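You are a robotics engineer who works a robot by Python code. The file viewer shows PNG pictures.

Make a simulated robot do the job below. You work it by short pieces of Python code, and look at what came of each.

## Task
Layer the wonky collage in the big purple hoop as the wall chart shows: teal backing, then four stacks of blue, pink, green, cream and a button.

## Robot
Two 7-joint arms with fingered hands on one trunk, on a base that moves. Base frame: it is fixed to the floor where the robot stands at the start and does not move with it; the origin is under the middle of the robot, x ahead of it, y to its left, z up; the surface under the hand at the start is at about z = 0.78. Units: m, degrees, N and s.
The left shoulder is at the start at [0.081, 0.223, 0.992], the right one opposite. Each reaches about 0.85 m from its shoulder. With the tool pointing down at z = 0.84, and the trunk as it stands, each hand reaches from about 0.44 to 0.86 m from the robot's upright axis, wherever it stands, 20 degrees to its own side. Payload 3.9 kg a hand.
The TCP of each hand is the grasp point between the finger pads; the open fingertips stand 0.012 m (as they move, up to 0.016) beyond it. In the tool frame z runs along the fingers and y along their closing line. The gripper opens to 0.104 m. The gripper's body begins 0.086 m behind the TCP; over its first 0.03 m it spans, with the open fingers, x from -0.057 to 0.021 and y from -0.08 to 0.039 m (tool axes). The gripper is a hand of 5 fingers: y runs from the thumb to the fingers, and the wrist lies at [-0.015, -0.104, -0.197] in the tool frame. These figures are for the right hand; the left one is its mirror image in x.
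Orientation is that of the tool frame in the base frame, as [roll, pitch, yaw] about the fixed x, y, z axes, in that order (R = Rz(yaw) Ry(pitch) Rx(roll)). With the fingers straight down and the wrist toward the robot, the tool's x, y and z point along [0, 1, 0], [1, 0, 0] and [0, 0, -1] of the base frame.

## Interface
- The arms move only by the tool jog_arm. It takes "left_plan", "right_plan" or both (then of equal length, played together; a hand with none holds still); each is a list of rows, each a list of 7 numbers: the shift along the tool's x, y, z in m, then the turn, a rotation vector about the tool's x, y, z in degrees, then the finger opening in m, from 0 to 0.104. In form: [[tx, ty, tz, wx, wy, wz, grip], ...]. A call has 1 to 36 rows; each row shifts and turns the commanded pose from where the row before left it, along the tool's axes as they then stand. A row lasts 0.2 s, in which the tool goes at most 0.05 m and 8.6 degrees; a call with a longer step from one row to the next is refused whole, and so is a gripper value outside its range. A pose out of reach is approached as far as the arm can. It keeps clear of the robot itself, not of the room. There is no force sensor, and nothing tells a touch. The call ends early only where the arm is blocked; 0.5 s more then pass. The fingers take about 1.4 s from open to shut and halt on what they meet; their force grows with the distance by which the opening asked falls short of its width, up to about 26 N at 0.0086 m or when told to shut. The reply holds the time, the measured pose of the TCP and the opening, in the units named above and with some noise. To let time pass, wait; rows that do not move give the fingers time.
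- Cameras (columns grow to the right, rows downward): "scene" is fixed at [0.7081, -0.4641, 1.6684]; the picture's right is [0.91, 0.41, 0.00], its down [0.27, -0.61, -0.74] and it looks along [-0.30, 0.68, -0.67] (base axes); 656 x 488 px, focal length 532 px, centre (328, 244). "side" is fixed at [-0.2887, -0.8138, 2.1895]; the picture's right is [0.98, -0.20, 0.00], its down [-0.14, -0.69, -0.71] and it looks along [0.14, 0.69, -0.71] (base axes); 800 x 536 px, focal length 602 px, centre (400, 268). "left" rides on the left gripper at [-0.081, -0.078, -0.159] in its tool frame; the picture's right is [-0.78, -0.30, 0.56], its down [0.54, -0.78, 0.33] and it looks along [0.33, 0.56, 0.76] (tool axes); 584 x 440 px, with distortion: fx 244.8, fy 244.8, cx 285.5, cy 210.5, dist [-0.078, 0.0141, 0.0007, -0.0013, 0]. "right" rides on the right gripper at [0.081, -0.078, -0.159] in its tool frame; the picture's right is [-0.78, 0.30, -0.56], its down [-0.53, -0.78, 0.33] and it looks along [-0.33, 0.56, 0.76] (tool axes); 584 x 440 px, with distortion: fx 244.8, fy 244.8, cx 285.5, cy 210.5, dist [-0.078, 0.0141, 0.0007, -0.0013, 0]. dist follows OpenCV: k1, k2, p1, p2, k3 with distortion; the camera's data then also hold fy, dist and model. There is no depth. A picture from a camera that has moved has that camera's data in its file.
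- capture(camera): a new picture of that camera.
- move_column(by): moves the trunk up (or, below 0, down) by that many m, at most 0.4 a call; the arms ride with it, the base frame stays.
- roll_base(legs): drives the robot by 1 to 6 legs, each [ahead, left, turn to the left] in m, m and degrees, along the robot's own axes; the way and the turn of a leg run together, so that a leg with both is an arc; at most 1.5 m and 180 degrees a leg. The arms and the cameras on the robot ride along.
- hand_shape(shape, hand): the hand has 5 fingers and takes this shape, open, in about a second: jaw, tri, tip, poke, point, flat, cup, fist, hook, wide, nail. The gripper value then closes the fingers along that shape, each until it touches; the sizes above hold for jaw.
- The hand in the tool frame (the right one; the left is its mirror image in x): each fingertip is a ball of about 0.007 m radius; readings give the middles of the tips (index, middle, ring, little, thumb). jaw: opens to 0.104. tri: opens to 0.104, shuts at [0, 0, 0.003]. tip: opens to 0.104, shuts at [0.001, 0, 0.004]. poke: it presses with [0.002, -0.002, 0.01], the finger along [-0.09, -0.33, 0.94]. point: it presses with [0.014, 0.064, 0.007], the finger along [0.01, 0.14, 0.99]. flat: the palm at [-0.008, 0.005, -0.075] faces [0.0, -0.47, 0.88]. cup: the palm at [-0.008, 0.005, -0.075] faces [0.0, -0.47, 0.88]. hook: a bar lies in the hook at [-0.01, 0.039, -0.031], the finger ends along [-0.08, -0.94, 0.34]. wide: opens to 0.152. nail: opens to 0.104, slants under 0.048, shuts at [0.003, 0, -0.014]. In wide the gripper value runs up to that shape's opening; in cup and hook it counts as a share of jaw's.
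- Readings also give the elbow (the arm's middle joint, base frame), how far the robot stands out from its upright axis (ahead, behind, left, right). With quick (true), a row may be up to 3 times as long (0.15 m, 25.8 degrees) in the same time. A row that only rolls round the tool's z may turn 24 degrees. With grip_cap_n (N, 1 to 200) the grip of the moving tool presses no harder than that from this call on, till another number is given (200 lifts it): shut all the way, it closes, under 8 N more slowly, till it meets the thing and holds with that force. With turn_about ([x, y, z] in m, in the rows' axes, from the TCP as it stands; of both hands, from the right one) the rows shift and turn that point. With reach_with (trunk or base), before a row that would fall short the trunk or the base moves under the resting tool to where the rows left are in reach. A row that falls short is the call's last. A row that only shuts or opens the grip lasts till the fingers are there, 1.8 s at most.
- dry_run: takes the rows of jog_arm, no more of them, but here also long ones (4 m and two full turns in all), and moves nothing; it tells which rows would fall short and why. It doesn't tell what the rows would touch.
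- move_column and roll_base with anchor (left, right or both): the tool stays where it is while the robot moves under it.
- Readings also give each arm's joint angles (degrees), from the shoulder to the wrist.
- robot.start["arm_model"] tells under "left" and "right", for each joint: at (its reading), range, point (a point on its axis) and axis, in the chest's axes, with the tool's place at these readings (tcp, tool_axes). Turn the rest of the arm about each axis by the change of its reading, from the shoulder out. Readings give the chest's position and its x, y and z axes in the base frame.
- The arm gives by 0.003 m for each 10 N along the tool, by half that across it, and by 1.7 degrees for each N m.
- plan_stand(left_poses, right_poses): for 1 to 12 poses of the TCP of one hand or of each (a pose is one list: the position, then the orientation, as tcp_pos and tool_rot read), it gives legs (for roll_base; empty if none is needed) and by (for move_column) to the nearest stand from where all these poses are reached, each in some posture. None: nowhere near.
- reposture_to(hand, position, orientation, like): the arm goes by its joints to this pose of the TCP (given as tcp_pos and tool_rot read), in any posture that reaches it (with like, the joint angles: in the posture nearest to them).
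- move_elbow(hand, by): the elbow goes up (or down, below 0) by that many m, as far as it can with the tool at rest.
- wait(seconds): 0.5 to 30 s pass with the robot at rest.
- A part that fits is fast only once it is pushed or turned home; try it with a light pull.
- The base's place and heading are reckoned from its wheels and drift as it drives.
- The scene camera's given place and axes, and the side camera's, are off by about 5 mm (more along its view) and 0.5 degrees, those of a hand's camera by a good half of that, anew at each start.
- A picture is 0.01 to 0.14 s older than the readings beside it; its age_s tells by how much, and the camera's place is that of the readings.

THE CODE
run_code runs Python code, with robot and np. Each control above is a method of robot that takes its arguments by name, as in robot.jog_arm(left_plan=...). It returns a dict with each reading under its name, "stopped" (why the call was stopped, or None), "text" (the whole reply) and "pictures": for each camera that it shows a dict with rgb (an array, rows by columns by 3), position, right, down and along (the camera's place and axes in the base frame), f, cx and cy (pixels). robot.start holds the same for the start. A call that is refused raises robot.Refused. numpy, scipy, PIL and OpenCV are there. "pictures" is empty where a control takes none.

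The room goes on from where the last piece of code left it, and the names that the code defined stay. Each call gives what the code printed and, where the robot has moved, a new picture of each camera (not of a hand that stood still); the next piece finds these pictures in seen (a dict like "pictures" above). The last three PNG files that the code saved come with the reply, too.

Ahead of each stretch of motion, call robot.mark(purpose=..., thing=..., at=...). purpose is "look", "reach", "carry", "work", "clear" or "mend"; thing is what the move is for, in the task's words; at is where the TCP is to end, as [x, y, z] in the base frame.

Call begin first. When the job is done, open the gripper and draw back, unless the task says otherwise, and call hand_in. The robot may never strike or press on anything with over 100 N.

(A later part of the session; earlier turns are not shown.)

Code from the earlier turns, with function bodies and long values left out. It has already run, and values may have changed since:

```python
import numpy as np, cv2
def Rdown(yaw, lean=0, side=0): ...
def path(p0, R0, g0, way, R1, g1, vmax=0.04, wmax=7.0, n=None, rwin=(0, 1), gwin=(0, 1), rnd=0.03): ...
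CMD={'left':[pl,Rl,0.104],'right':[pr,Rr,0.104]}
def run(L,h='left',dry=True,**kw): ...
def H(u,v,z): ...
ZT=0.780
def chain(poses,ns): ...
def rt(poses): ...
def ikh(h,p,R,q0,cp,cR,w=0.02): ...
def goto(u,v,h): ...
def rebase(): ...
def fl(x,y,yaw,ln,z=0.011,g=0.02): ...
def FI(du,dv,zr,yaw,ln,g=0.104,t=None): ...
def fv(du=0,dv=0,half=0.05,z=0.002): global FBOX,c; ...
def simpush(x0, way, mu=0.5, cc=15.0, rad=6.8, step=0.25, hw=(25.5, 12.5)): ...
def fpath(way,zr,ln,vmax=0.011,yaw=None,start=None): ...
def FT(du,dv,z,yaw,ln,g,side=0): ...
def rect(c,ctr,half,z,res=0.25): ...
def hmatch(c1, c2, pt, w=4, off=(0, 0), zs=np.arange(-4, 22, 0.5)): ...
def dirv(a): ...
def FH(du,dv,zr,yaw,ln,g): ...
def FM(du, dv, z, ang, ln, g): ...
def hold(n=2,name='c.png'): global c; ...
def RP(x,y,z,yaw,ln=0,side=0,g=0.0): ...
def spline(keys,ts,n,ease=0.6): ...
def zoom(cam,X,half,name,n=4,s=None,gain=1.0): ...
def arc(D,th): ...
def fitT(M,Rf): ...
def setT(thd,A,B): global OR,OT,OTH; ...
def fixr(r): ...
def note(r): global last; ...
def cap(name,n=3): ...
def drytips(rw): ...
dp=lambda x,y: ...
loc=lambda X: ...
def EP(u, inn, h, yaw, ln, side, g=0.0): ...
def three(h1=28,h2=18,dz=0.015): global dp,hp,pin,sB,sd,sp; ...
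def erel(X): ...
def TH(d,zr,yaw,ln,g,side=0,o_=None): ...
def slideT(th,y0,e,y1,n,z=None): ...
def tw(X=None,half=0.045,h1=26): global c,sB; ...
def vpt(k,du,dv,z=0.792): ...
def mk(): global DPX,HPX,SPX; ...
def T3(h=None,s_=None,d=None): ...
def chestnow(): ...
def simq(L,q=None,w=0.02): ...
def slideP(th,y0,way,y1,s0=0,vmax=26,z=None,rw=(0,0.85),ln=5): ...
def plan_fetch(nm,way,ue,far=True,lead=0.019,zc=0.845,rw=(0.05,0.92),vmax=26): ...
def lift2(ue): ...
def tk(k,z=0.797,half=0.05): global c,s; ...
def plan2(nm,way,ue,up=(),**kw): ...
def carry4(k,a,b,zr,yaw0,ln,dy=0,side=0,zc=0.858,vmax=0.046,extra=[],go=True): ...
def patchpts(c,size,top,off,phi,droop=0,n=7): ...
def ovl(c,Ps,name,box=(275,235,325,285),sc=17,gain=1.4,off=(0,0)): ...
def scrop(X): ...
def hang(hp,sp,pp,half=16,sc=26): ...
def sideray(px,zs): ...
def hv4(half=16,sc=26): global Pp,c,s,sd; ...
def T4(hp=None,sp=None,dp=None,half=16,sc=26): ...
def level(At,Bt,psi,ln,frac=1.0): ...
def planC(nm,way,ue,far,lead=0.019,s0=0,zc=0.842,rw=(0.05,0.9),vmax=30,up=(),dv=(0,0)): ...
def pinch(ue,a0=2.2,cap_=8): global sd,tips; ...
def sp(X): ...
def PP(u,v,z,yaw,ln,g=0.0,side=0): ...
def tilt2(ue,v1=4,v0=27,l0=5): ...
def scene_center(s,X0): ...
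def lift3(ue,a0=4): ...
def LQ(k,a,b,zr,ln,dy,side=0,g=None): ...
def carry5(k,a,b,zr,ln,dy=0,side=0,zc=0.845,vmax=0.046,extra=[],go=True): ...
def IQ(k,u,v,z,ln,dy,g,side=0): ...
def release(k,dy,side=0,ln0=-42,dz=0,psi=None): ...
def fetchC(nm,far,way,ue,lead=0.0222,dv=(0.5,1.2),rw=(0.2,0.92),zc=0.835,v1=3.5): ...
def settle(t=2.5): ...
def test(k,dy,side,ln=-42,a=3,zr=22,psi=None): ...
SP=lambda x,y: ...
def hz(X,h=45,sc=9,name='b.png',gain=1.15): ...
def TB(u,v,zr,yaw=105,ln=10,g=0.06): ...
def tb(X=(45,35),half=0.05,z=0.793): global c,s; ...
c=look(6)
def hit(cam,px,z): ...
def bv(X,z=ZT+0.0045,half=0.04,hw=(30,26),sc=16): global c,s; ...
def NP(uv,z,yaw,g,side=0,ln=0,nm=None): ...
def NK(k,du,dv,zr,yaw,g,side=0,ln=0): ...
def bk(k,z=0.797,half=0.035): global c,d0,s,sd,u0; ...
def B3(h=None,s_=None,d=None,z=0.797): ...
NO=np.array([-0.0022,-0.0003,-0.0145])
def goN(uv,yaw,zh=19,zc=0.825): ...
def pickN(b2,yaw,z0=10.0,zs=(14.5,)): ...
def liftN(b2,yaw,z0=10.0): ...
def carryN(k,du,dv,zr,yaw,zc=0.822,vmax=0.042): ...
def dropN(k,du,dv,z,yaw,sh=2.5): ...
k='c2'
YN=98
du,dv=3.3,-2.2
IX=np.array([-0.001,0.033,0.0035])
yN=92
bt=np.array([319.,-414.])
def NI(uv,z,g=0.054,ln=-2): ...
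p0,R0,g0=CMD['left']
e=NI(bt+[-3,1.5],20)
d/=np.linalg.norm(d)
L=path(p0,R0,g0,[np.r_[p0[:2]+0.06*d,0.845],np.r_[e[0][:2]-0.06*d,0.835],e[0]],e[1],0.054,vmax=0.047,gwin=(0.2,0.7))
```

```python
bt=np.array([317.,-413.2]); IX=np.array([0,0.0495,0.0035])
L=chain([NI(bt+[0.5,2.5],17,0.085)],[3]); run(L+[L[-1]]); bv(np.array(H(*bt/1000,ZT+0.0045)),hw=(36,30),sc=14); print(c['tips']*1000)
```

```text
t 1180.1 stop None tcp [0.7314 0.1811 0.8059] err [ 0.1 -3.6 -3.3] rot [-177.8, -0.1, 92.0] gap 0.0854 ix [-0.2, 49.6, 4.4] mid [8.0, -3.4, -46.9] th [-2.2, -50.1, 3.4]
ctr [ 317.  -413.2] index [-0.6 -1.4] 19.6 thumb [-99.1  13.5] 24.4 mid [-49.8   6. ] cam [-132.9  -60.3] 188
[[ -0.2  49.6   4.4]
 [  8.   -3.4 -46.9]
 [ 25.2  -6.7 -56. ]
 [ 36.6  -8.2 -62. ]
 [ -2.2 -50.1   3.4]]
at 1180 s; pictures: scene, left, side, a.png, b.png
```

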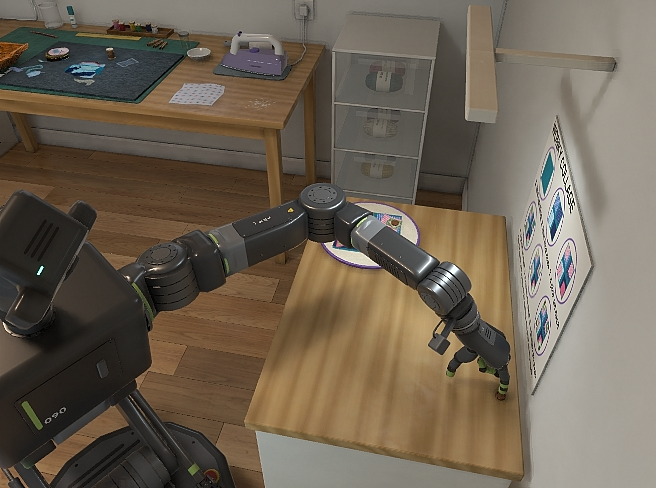

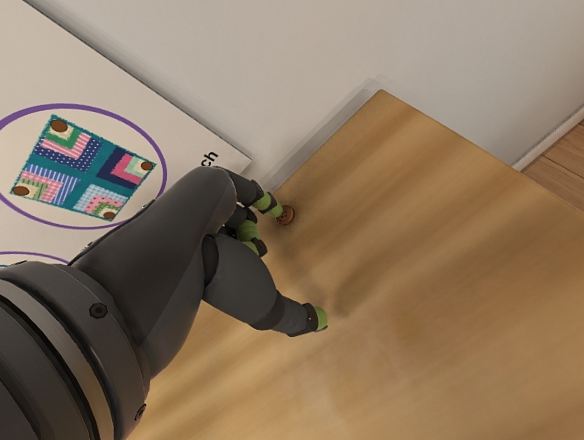

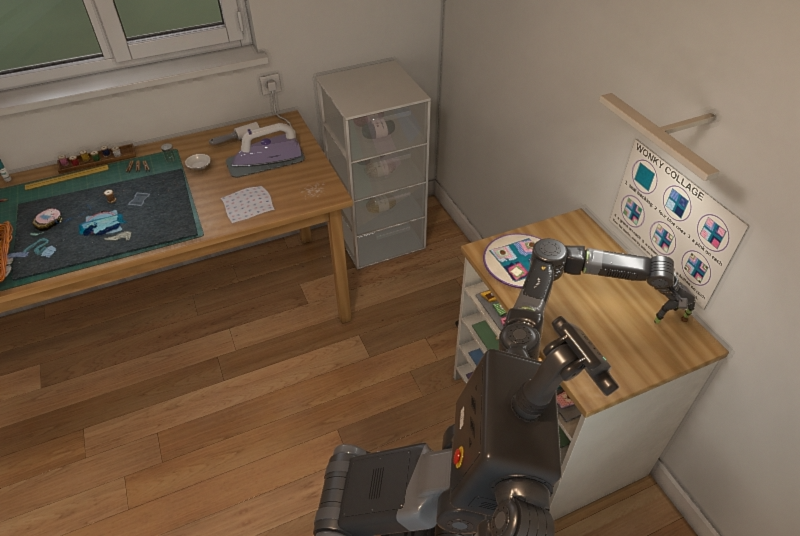

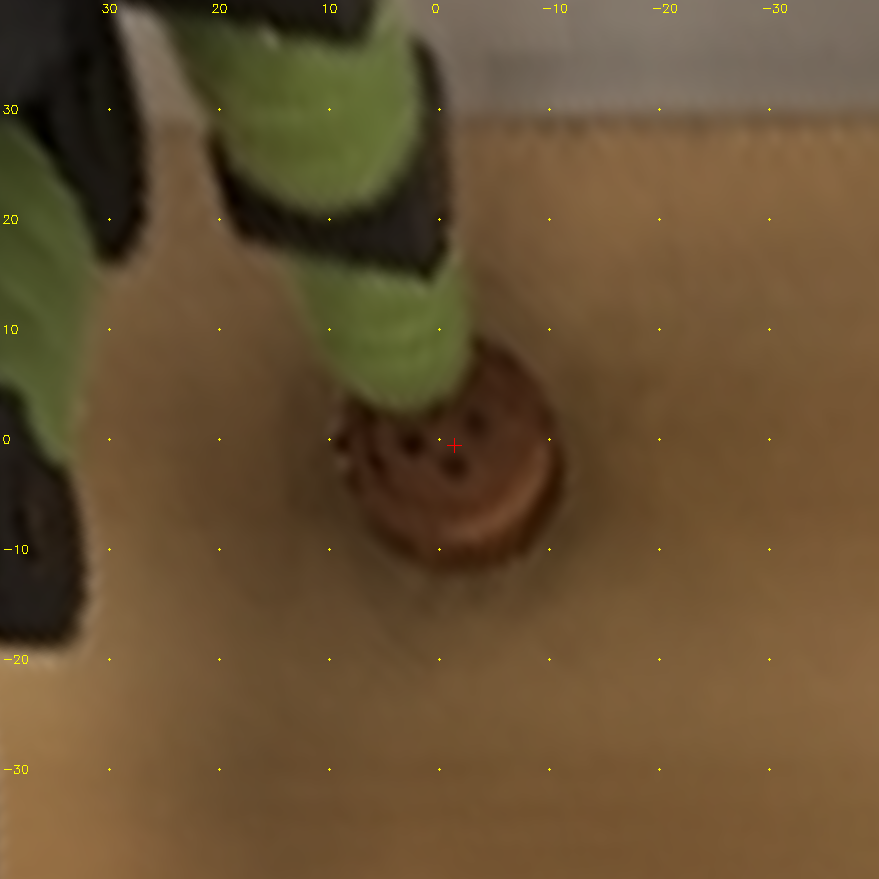

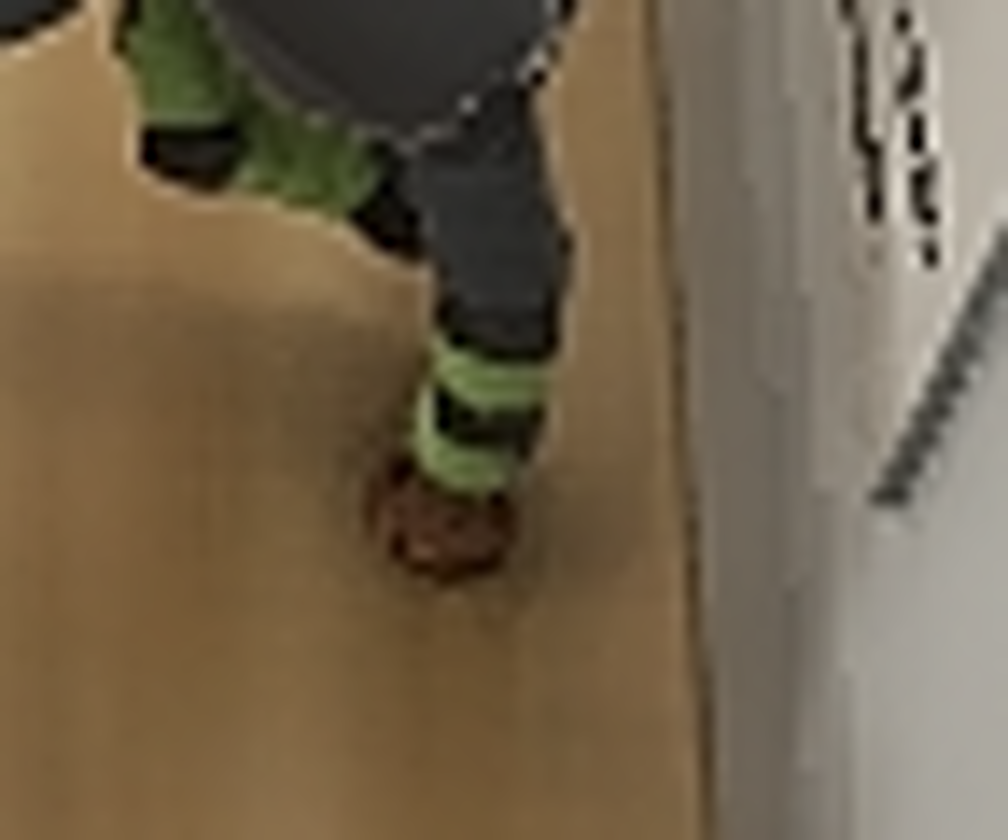

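```python
o2=bt+[1.0,3.0]
L=[NI(o2,10,0.085),NI(o2,6.2,0.085)]+[NI(o2+[-a,a*0.1],6.2,0.085) for a in (5,16,29,39,43)]
robot.mark(purpose='work',thing='button, drawn away from the wall',at=[float(x) for x in L[-1][0]])
run(L); bt2=bt+[-43,4.3]; bv(np.array(H(*bt2/1000,ZT+0.0045)),hw=(36,30),sc=14); print(c['tips']*1000)
```

```text
t 1181.9 stop None tcp [0.688  0.1799 0.7964] err [-0.8 -0.9 -2. ] rot [-177.9, 0.0, 92.0] gap 0.0868 ix [-0.8, 50.2, 4.3] mid [8.0, -3.4, -46.9] th [0.3, -51.2, 3.2]
ctr [ 274.  -408.9] index [0.8 1.6] 9.9 thumb [-98.8  19.8] 14.6 mid [-49.   10.7] cam [-132.3  -56.4] 178
[[ -0.8  50.2   4.3]
 [  8.   -3.4 -46.9]
 [ 25.2  -6.7 -56. ]
 [ 36.6  -8.2 -62. ]
 [  0.3 -51.2   3.2]]
at 1182 s; pictures: scene, left, side, a.png, b.png
```

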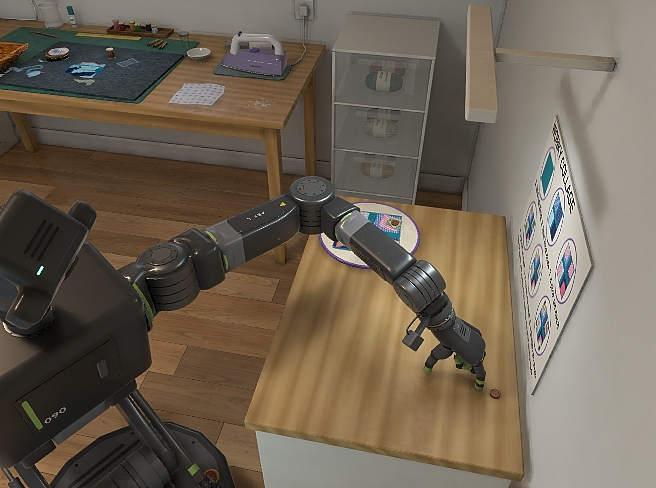

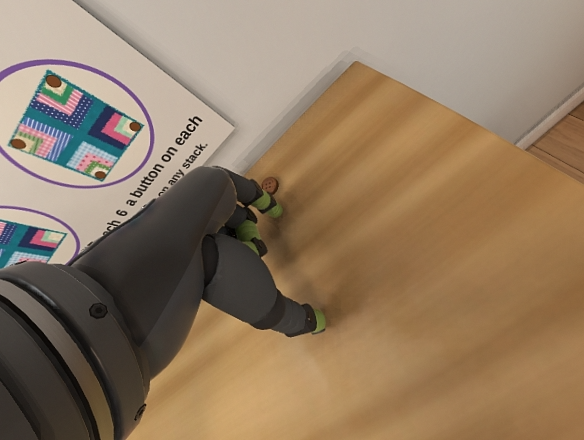

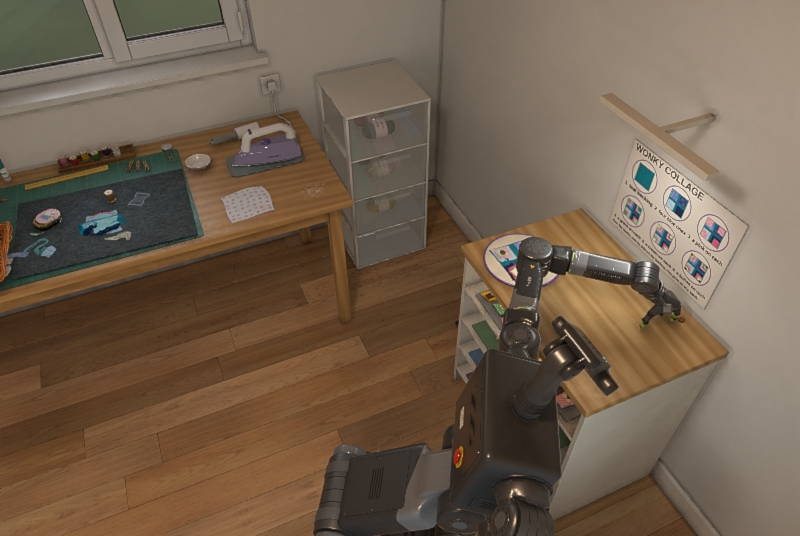

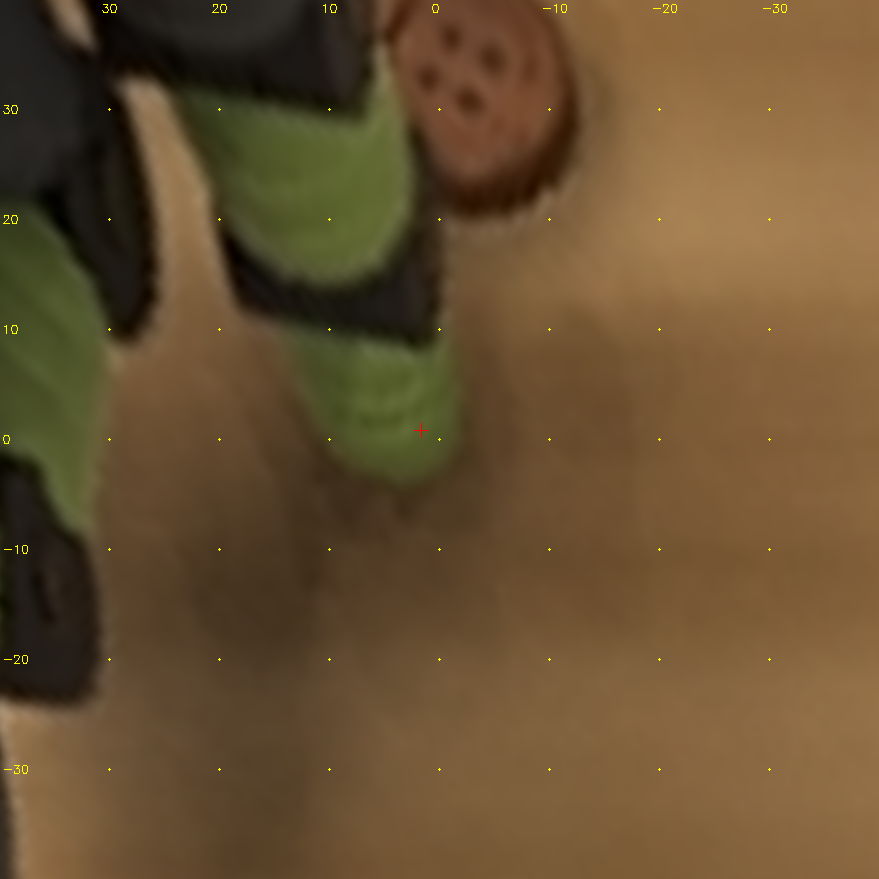

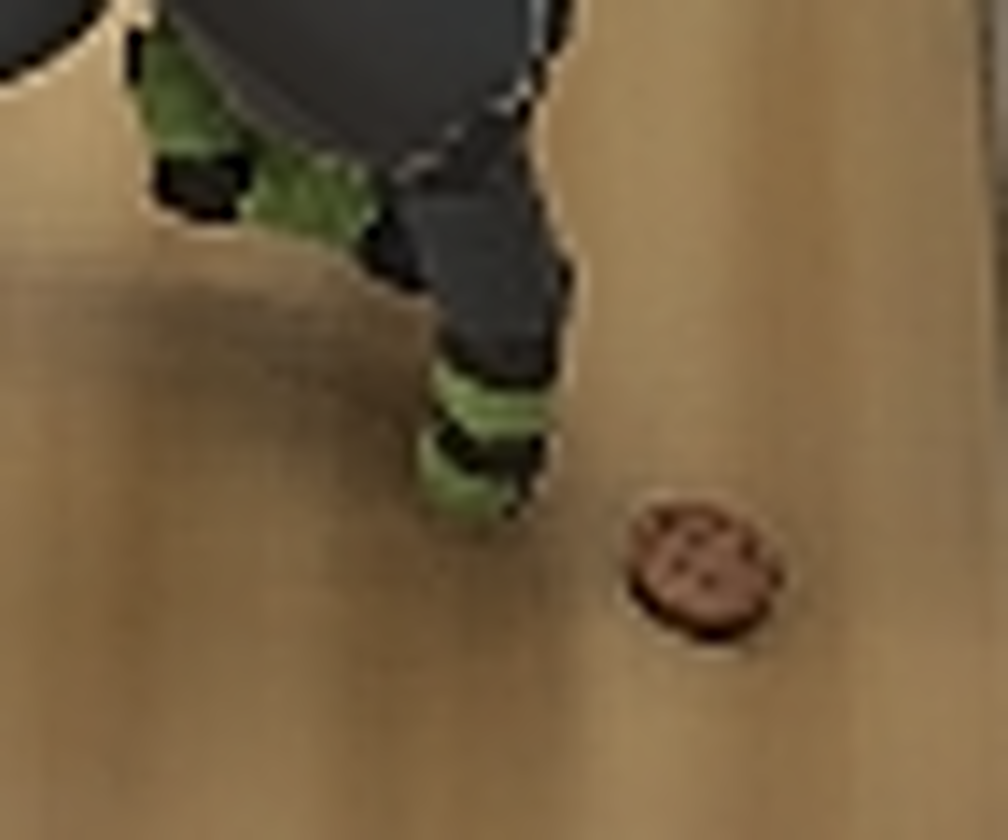

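```python
bt=np.array([307.6,-411.]); o2=bt+[0,2.6]
L=[NI(o2+[a,0],z,0.085) for a,z in ((-29,13),(-16,18),(2,19),(17,17),(23,11),(23,5))]
robot.mark(purpose='mend',thing='button, drawn away from the wall',at=[float(x) for x in NI(o2+[-10,0],3.8,0.085)[0]])
run(L); bv(np.array(H(*bt/1000,ZT+0.0045)),hw=(36,30),sc=14)
```

```text
t 1183.4 stop None tcp [0.7442 0.1881 0.7952] err [ 0.5 -1.5 -2. ] rot [-177.8, 0.0, 91.8] gap 0.0869 ix [-0.8, 50.2, 4.3] mid [8.0, -3.4, -46.9] th [0.3, -51.2, 3.2]
ctr [ 307.6 -411. ] index [22.2  0. ] 8.7 thumb [-77.4  18.5] 13.7 mid [-27.6   9.2] cam [-110.6  -57.7] 177
at 1183 s; pictures: scene, left, side, a.png, b.png
```

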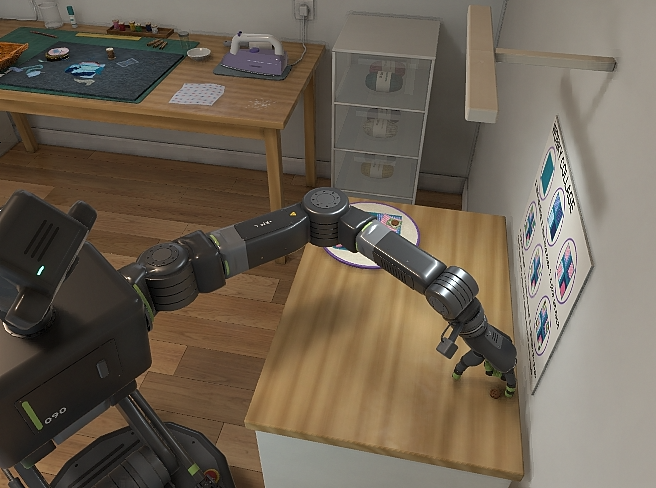

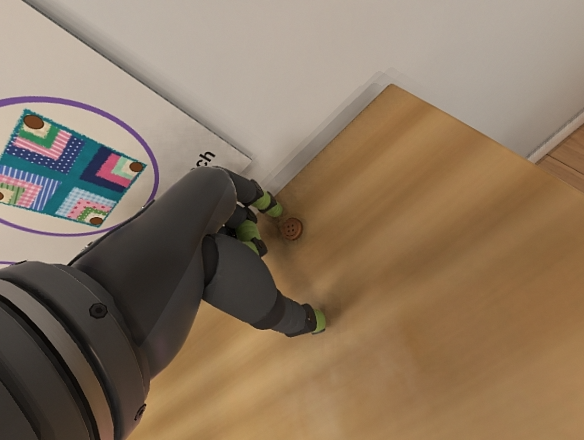

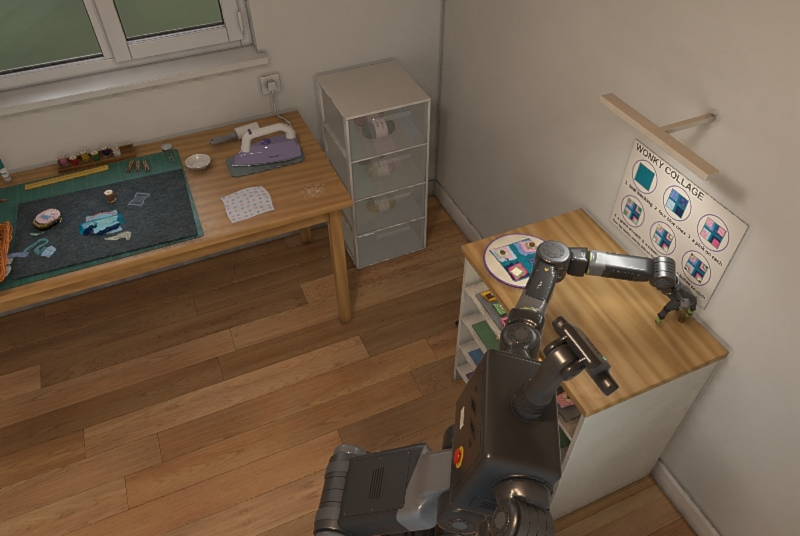

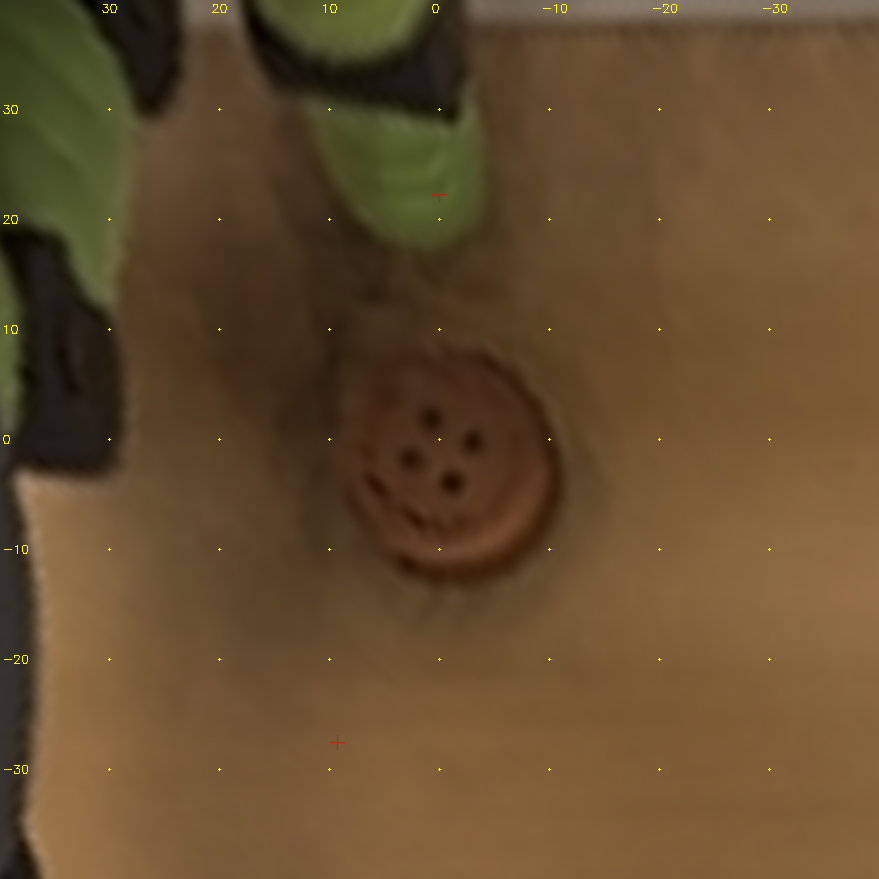

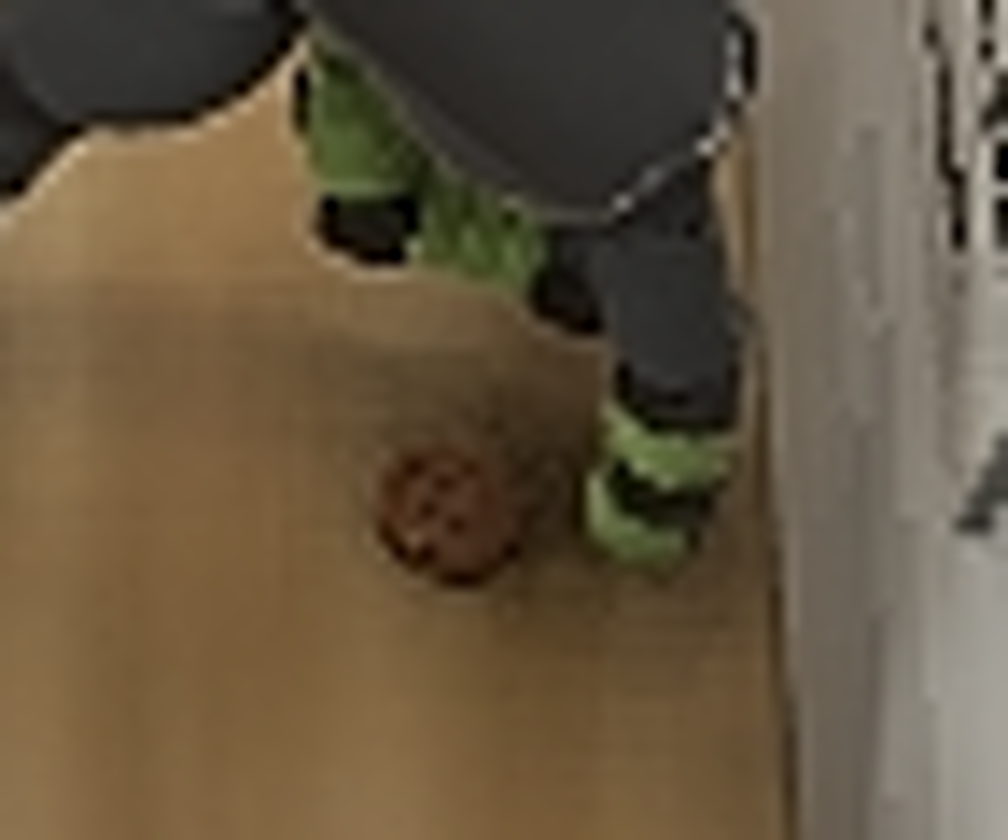

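```python
o2=bt+[0,1.6]
L=[NI(o2+[a,0],3.5,0.085) for a in (21,14,5,-4,-11)]
run(L); bt2=bt+[-27,0]; bv(np.array(H(*bt2/1000,ZT+0.0045)),hw=(36,30),sc=14)
```

```text
t 1184.7 stop None tcp [0.711  0.1797 0.792 ] err [ 0.4 -2.  -3.7] rot [-178.0, 0.0, 91.9] gap 0.0873 ix [-0.8, 50.2, 4.3] mid [8.0, -3.4, -46.9] th [0.3, -51.2, 3.2]
ctr [ 280.6 -411. ] index [16.3 -0.6] 6.4 thumb [-83.3  17.7] 11.0 mid [-33.5   8.5] cam [-117.1  -58.7] 174
at 1185 s; pictures: scene, left, side, a.png, b.png
```

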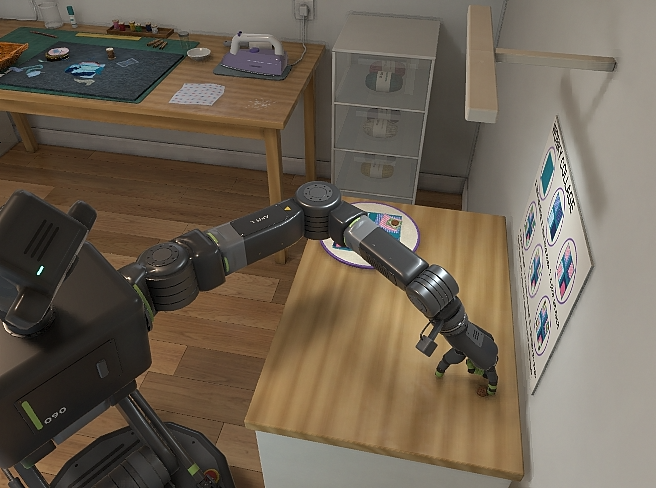

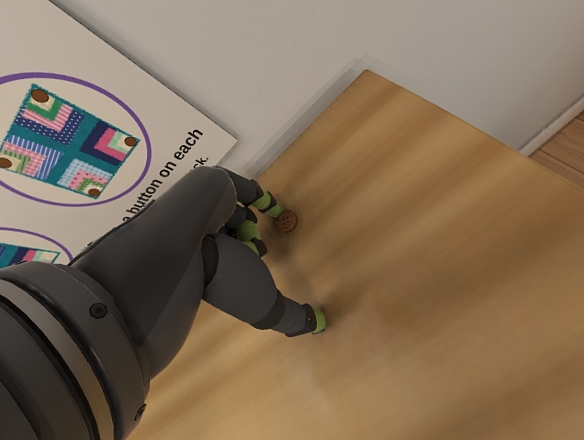

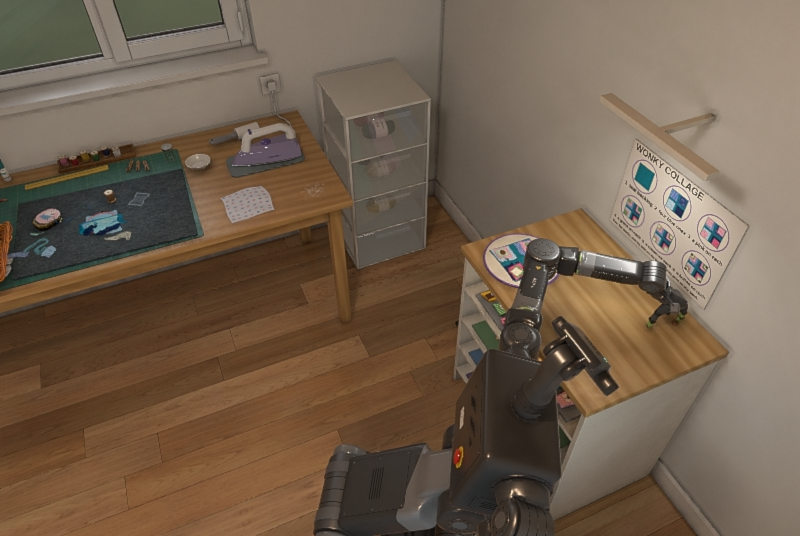

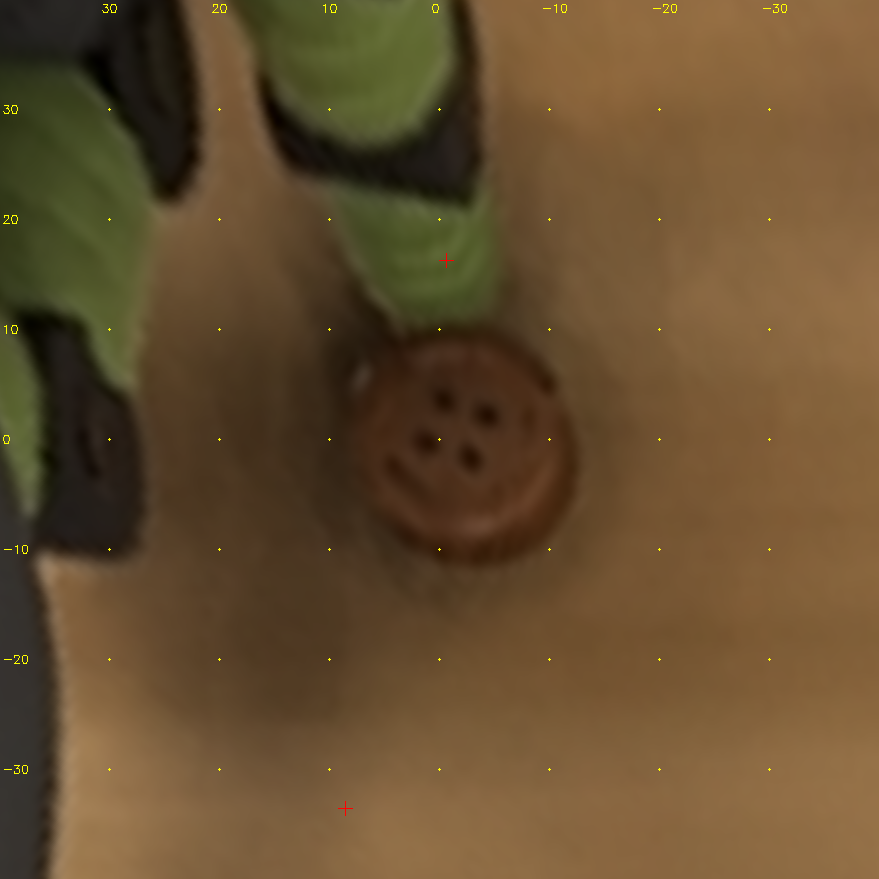

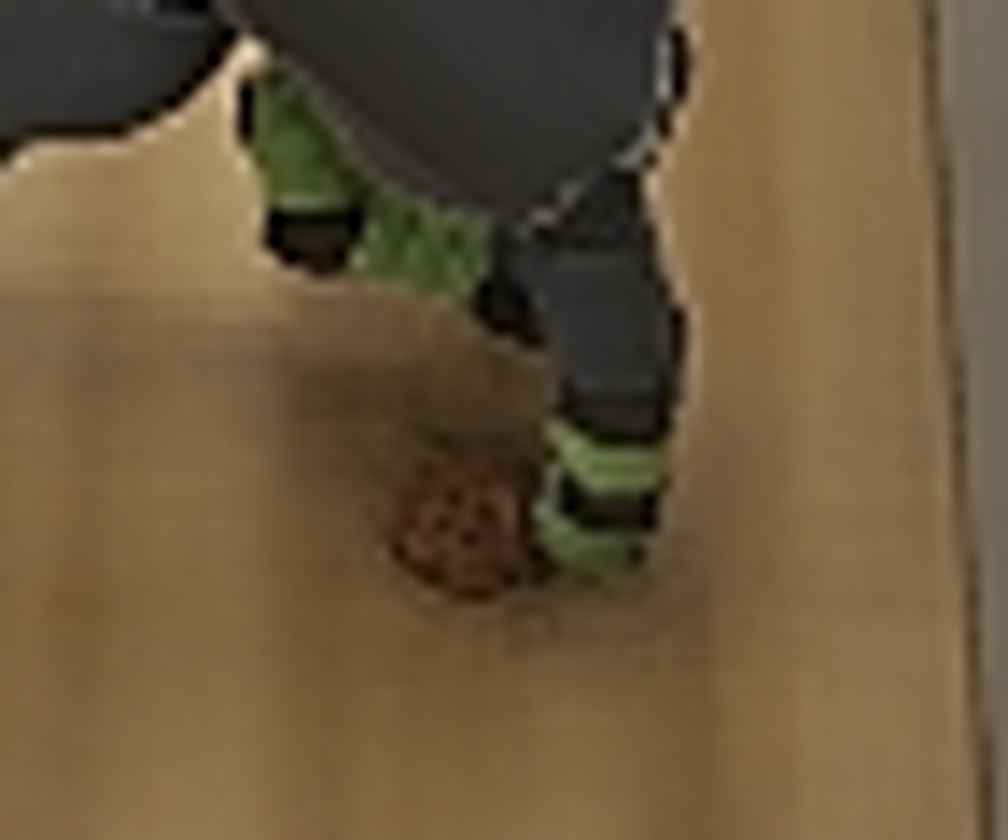

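```python
bt=np.array([281.6,-412.6]); ce=np.array([0.3,0.6]); p0,R0,g0=CMD['left']; e=NP(bt+ce,ZT+0.019,yN,0.03,nm=NO)
L=[]
for f,z,g in ((0.12,0.802,0.085),(0.3,0.805,0.070),(0.53,0.805,0.055),(0.76,0.801,0.040),(0.93,0.794,0.030),(1,e[0][2],0.030)):
    L.append((np.r_[p0[:2]+f*(e[0][:2]-p0[:2]),z],Rdown(yN,-2*(1-f)),g))
robot.mark(purpose='reach',thing='button for the first stack',at=[float(x) for x in NP(bt,ZT+0.007,yN,0.03,nm=NO)[0]])
run(L); bv(np.array(H(*bt/1000,ZT+0.0045)),hw=(36,30),sc=14); print(c['tips']*1000)
```

```text
t 1186.3 stop None tcp [0.7464 0.1781 0.781 ] err [ 0.1 -2.  -3.5] rot [-179.8, -0.1, 91.9] gap 0.0321 ix [-1.7, 22.5, -13.2] mid [8.5, -3.4, -46.9] th [-1.8, -23.9, -15.0]
ctr [ 281.6 -412.6] index [23.3 -5.2] 14.4 thumb [-22.5   2.7] 16.4 mid [ 0.4 -1.3] cam [-87.9 -66.1] 160
[[ -1.7  22.5 -13.2]
 [  8.5  -3.4 -46.9]
 [ 25.6  -6.5 -54.7]
 [ 35.8  -8.  -62.1]
 [ -1.8 -23.9 -15. ]]
at 1186 s; pictures: scene, left, side, a.png, b.png
```

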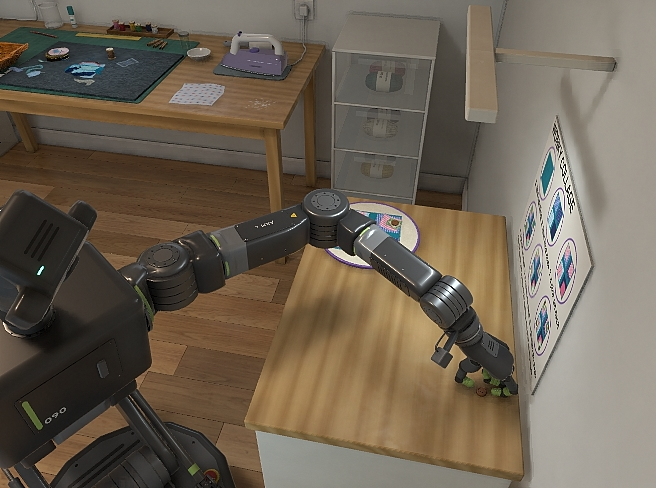

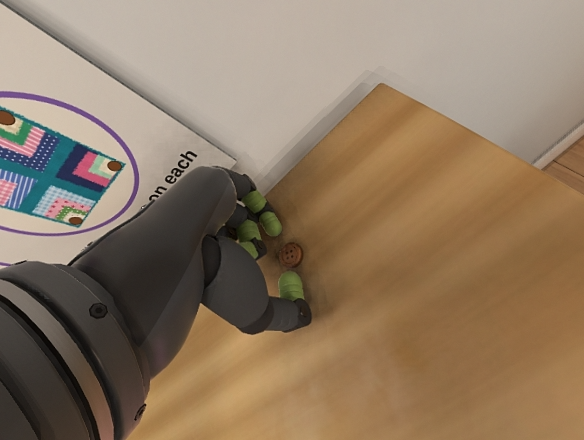

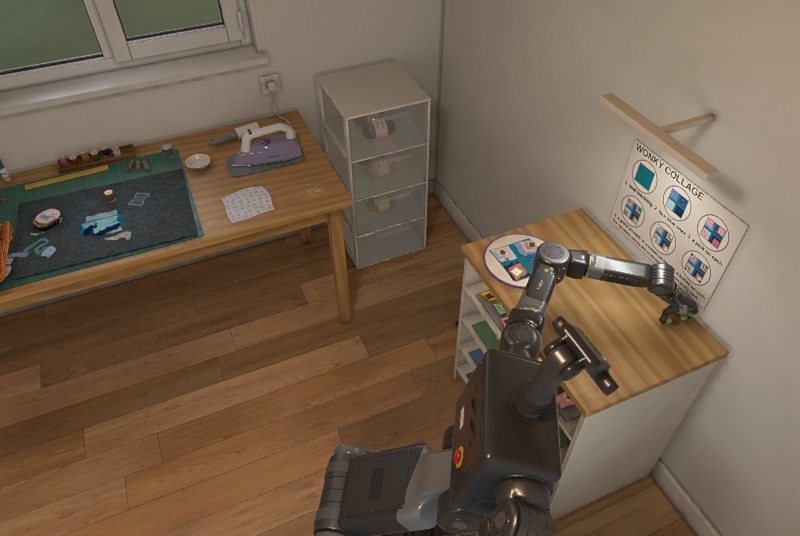

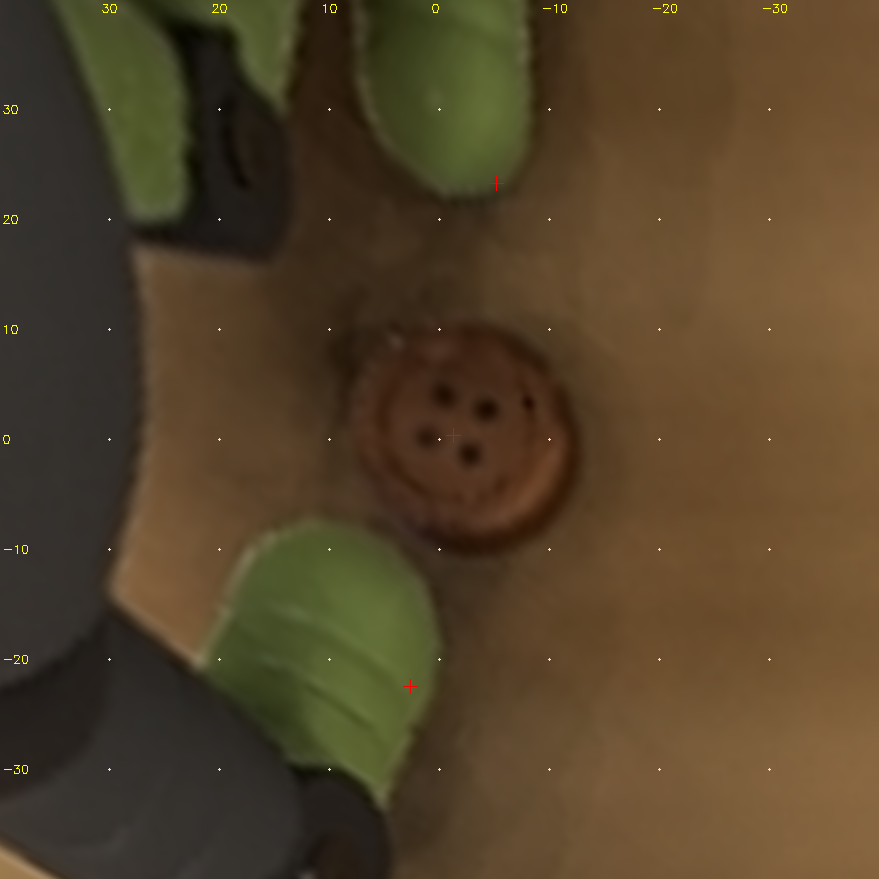

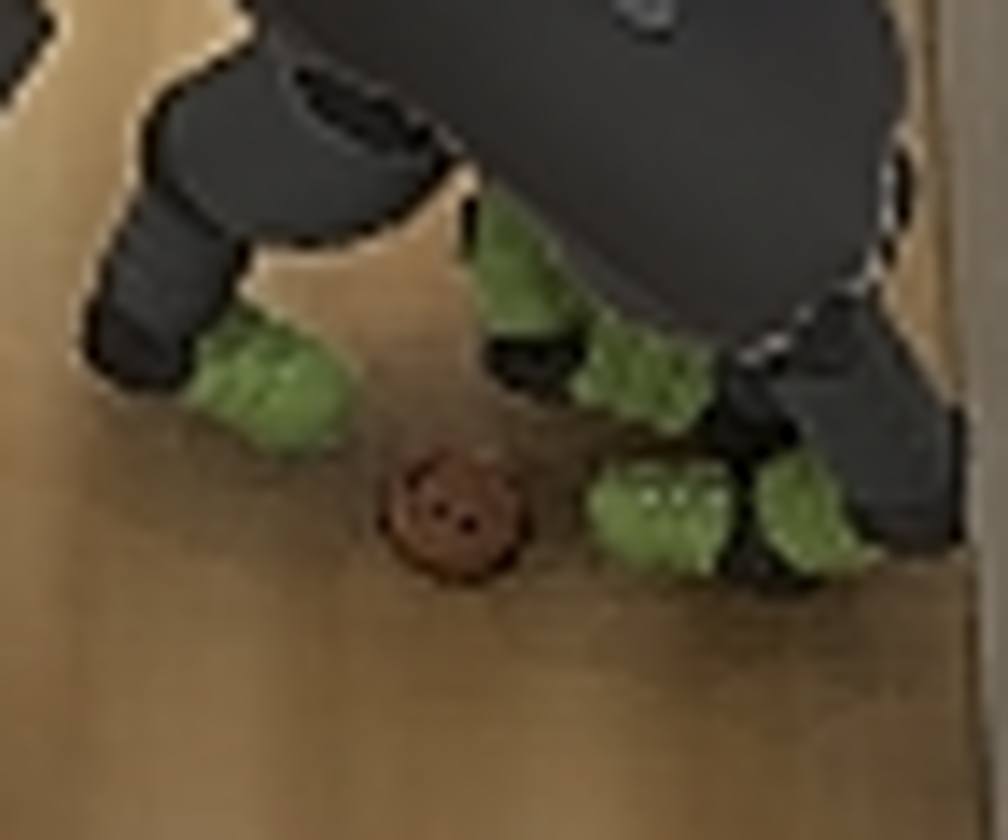

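```python
b2=bt+ce+[0.4,-1.4]; d=pickN(b2,yN,10.0,zs=(14.5,)); print(d)
if 27<d<35:
    robot.mark(purpose='carry',thing='button for the first stack',at=[float(x) for x in NK('c1',-0.5,2,16,100,0)[0]])
    liftN(b2,yN,10.0)
else: bv(np.array(H(*bt/1000,ZT+0.0045)),hw=(26,20),sc=19)
```

```text
t 1187.8 stop None tcp [0.7478 0.176  0.7732] err [ 0.8 -2.8 -2.3] rot [-179.9, 0.0, 92.0] gap 0.0201 ix [-3.5, 15.6, -14.3] mid [8.5, -3.4, -46.9] th [-2.4, -18.1, -14.9]
[[ -3.5  15.6 -14.3]
 [ -2.4 -18.1 -14.9]]
33.72328572366578
t 1189.1 stop None tcp [0.7464 0.1771 0.8036] err [-0.6 -1.7 -1.9] rot [-179.8, 0.0, 92.0] gap 0.0145 ix [-2.9, 14.0, -14.0] mid [9.8, -2.7, -55.4] th [-2.6, -16.4, -14.8]
ctr [ 280.5 -415.4] index [14.6 -2.4] 37.2 thumb [-15.3   3.1] 38.1 mid [-0.3  0.3] cam [-87.9 -63.5] 183
at 1189 s; pictures: scene, left, side, a.png, b.png
```

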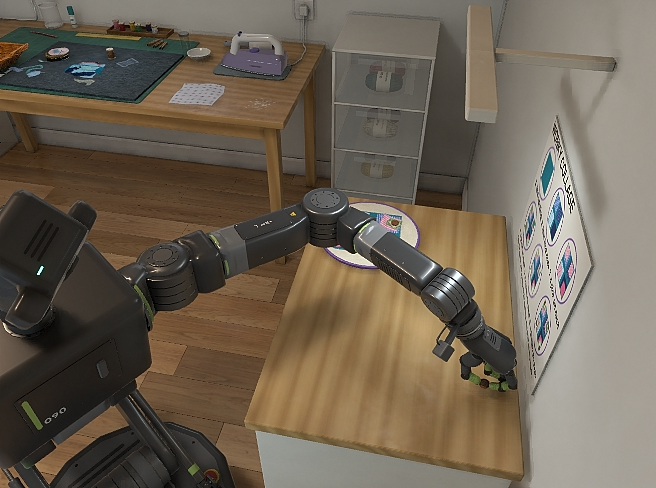

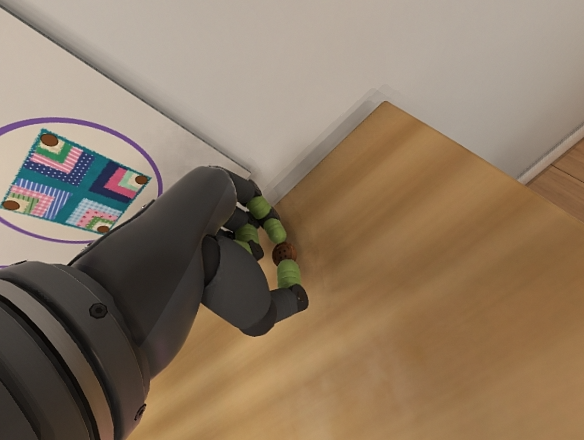

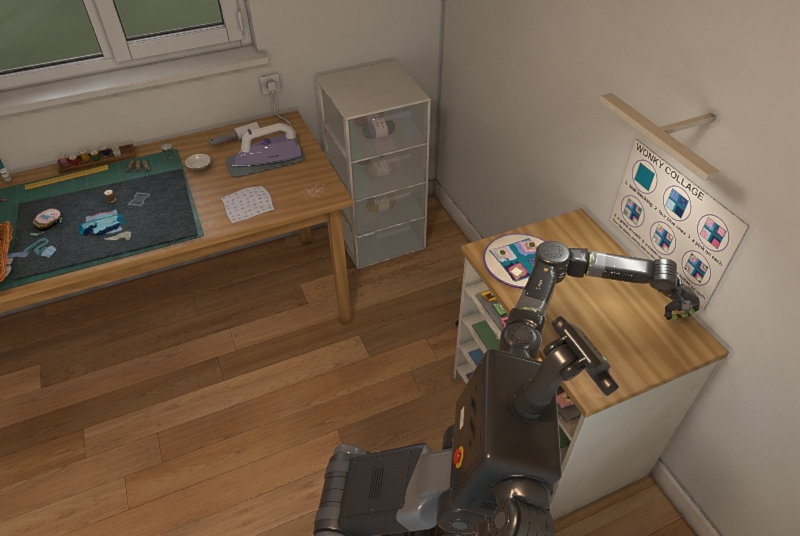

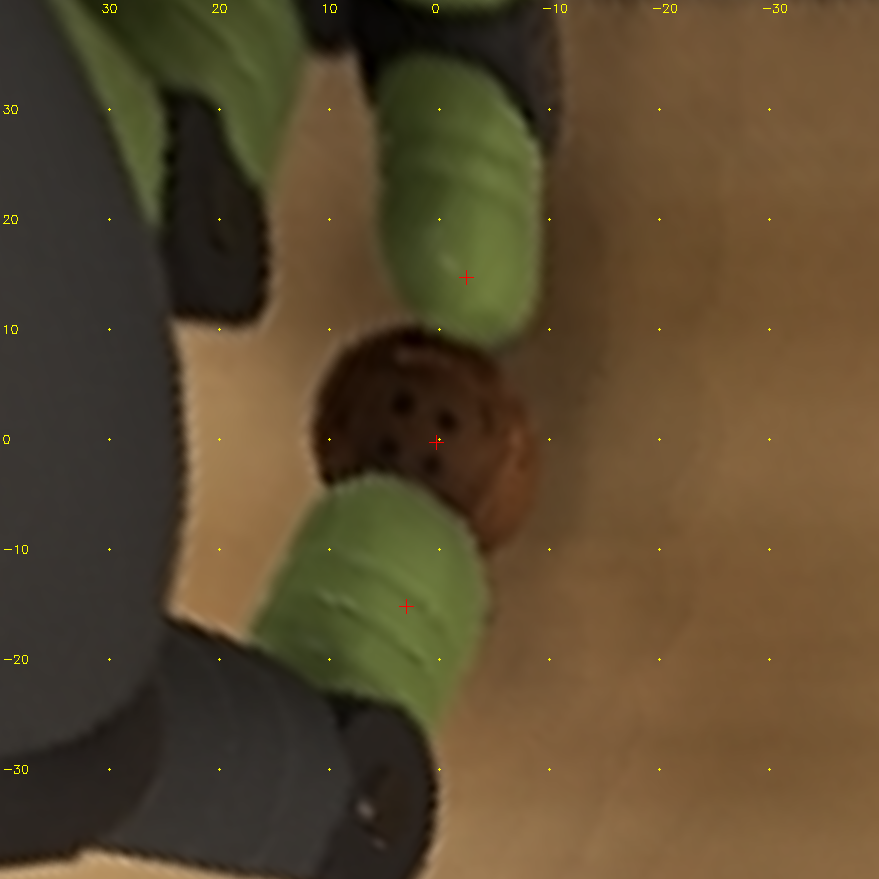

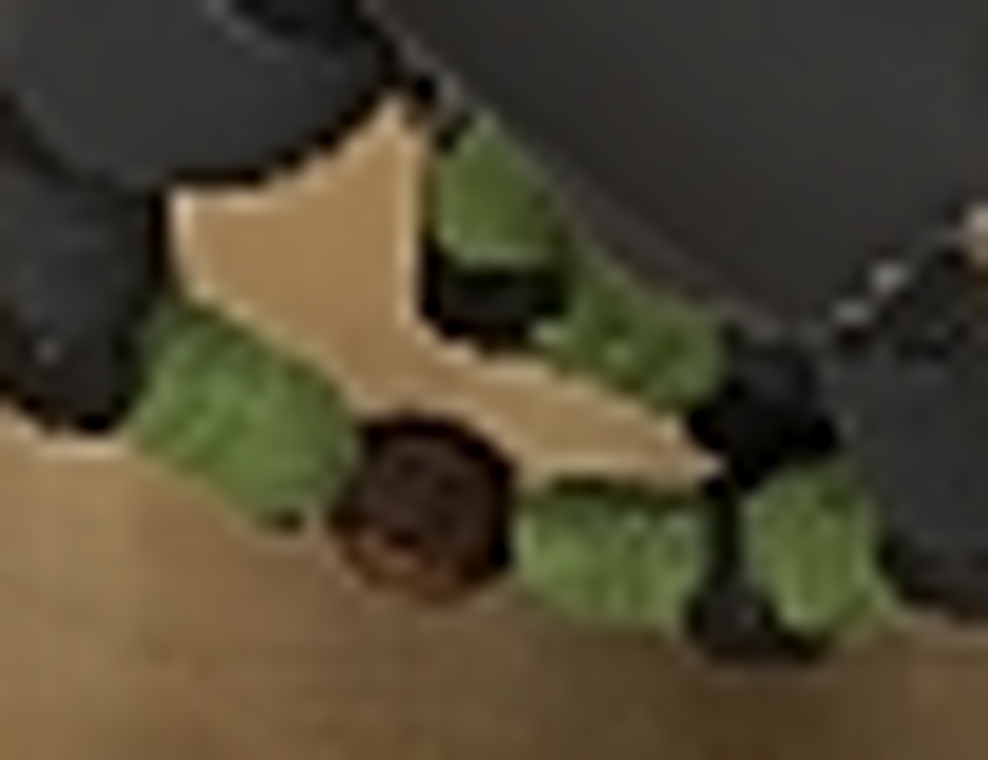

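```python
NM=np.array([-0.0015,-0.001,-0.0144]); k='c1'; YN=98
L=carryN(k,-1,2.5,38,YN,zc=0.826); run(L); bk(k,z=0.798)
```

```text
17 OK 84
t 1193.6 stop None tcp [0.3441 0.466  0.8121] err [ 0.7 -1.7 -2.5] rot [-179.9, 0.0, 98.0] gap 0.014 ix [-4.1, 13.8, -12.7] mid [9.3, -2.7, -57.1] th [-1.9, -15.9, -13.9]
mid [-1.  -0.8 34.3] index [13.7 -2.8 33.6] thumb [-15.8   1.3  34.9] cam [-81.5 -73.3 180.2] gap
at 1194 s; pictures: scene, left, side, a.png, b.png
```

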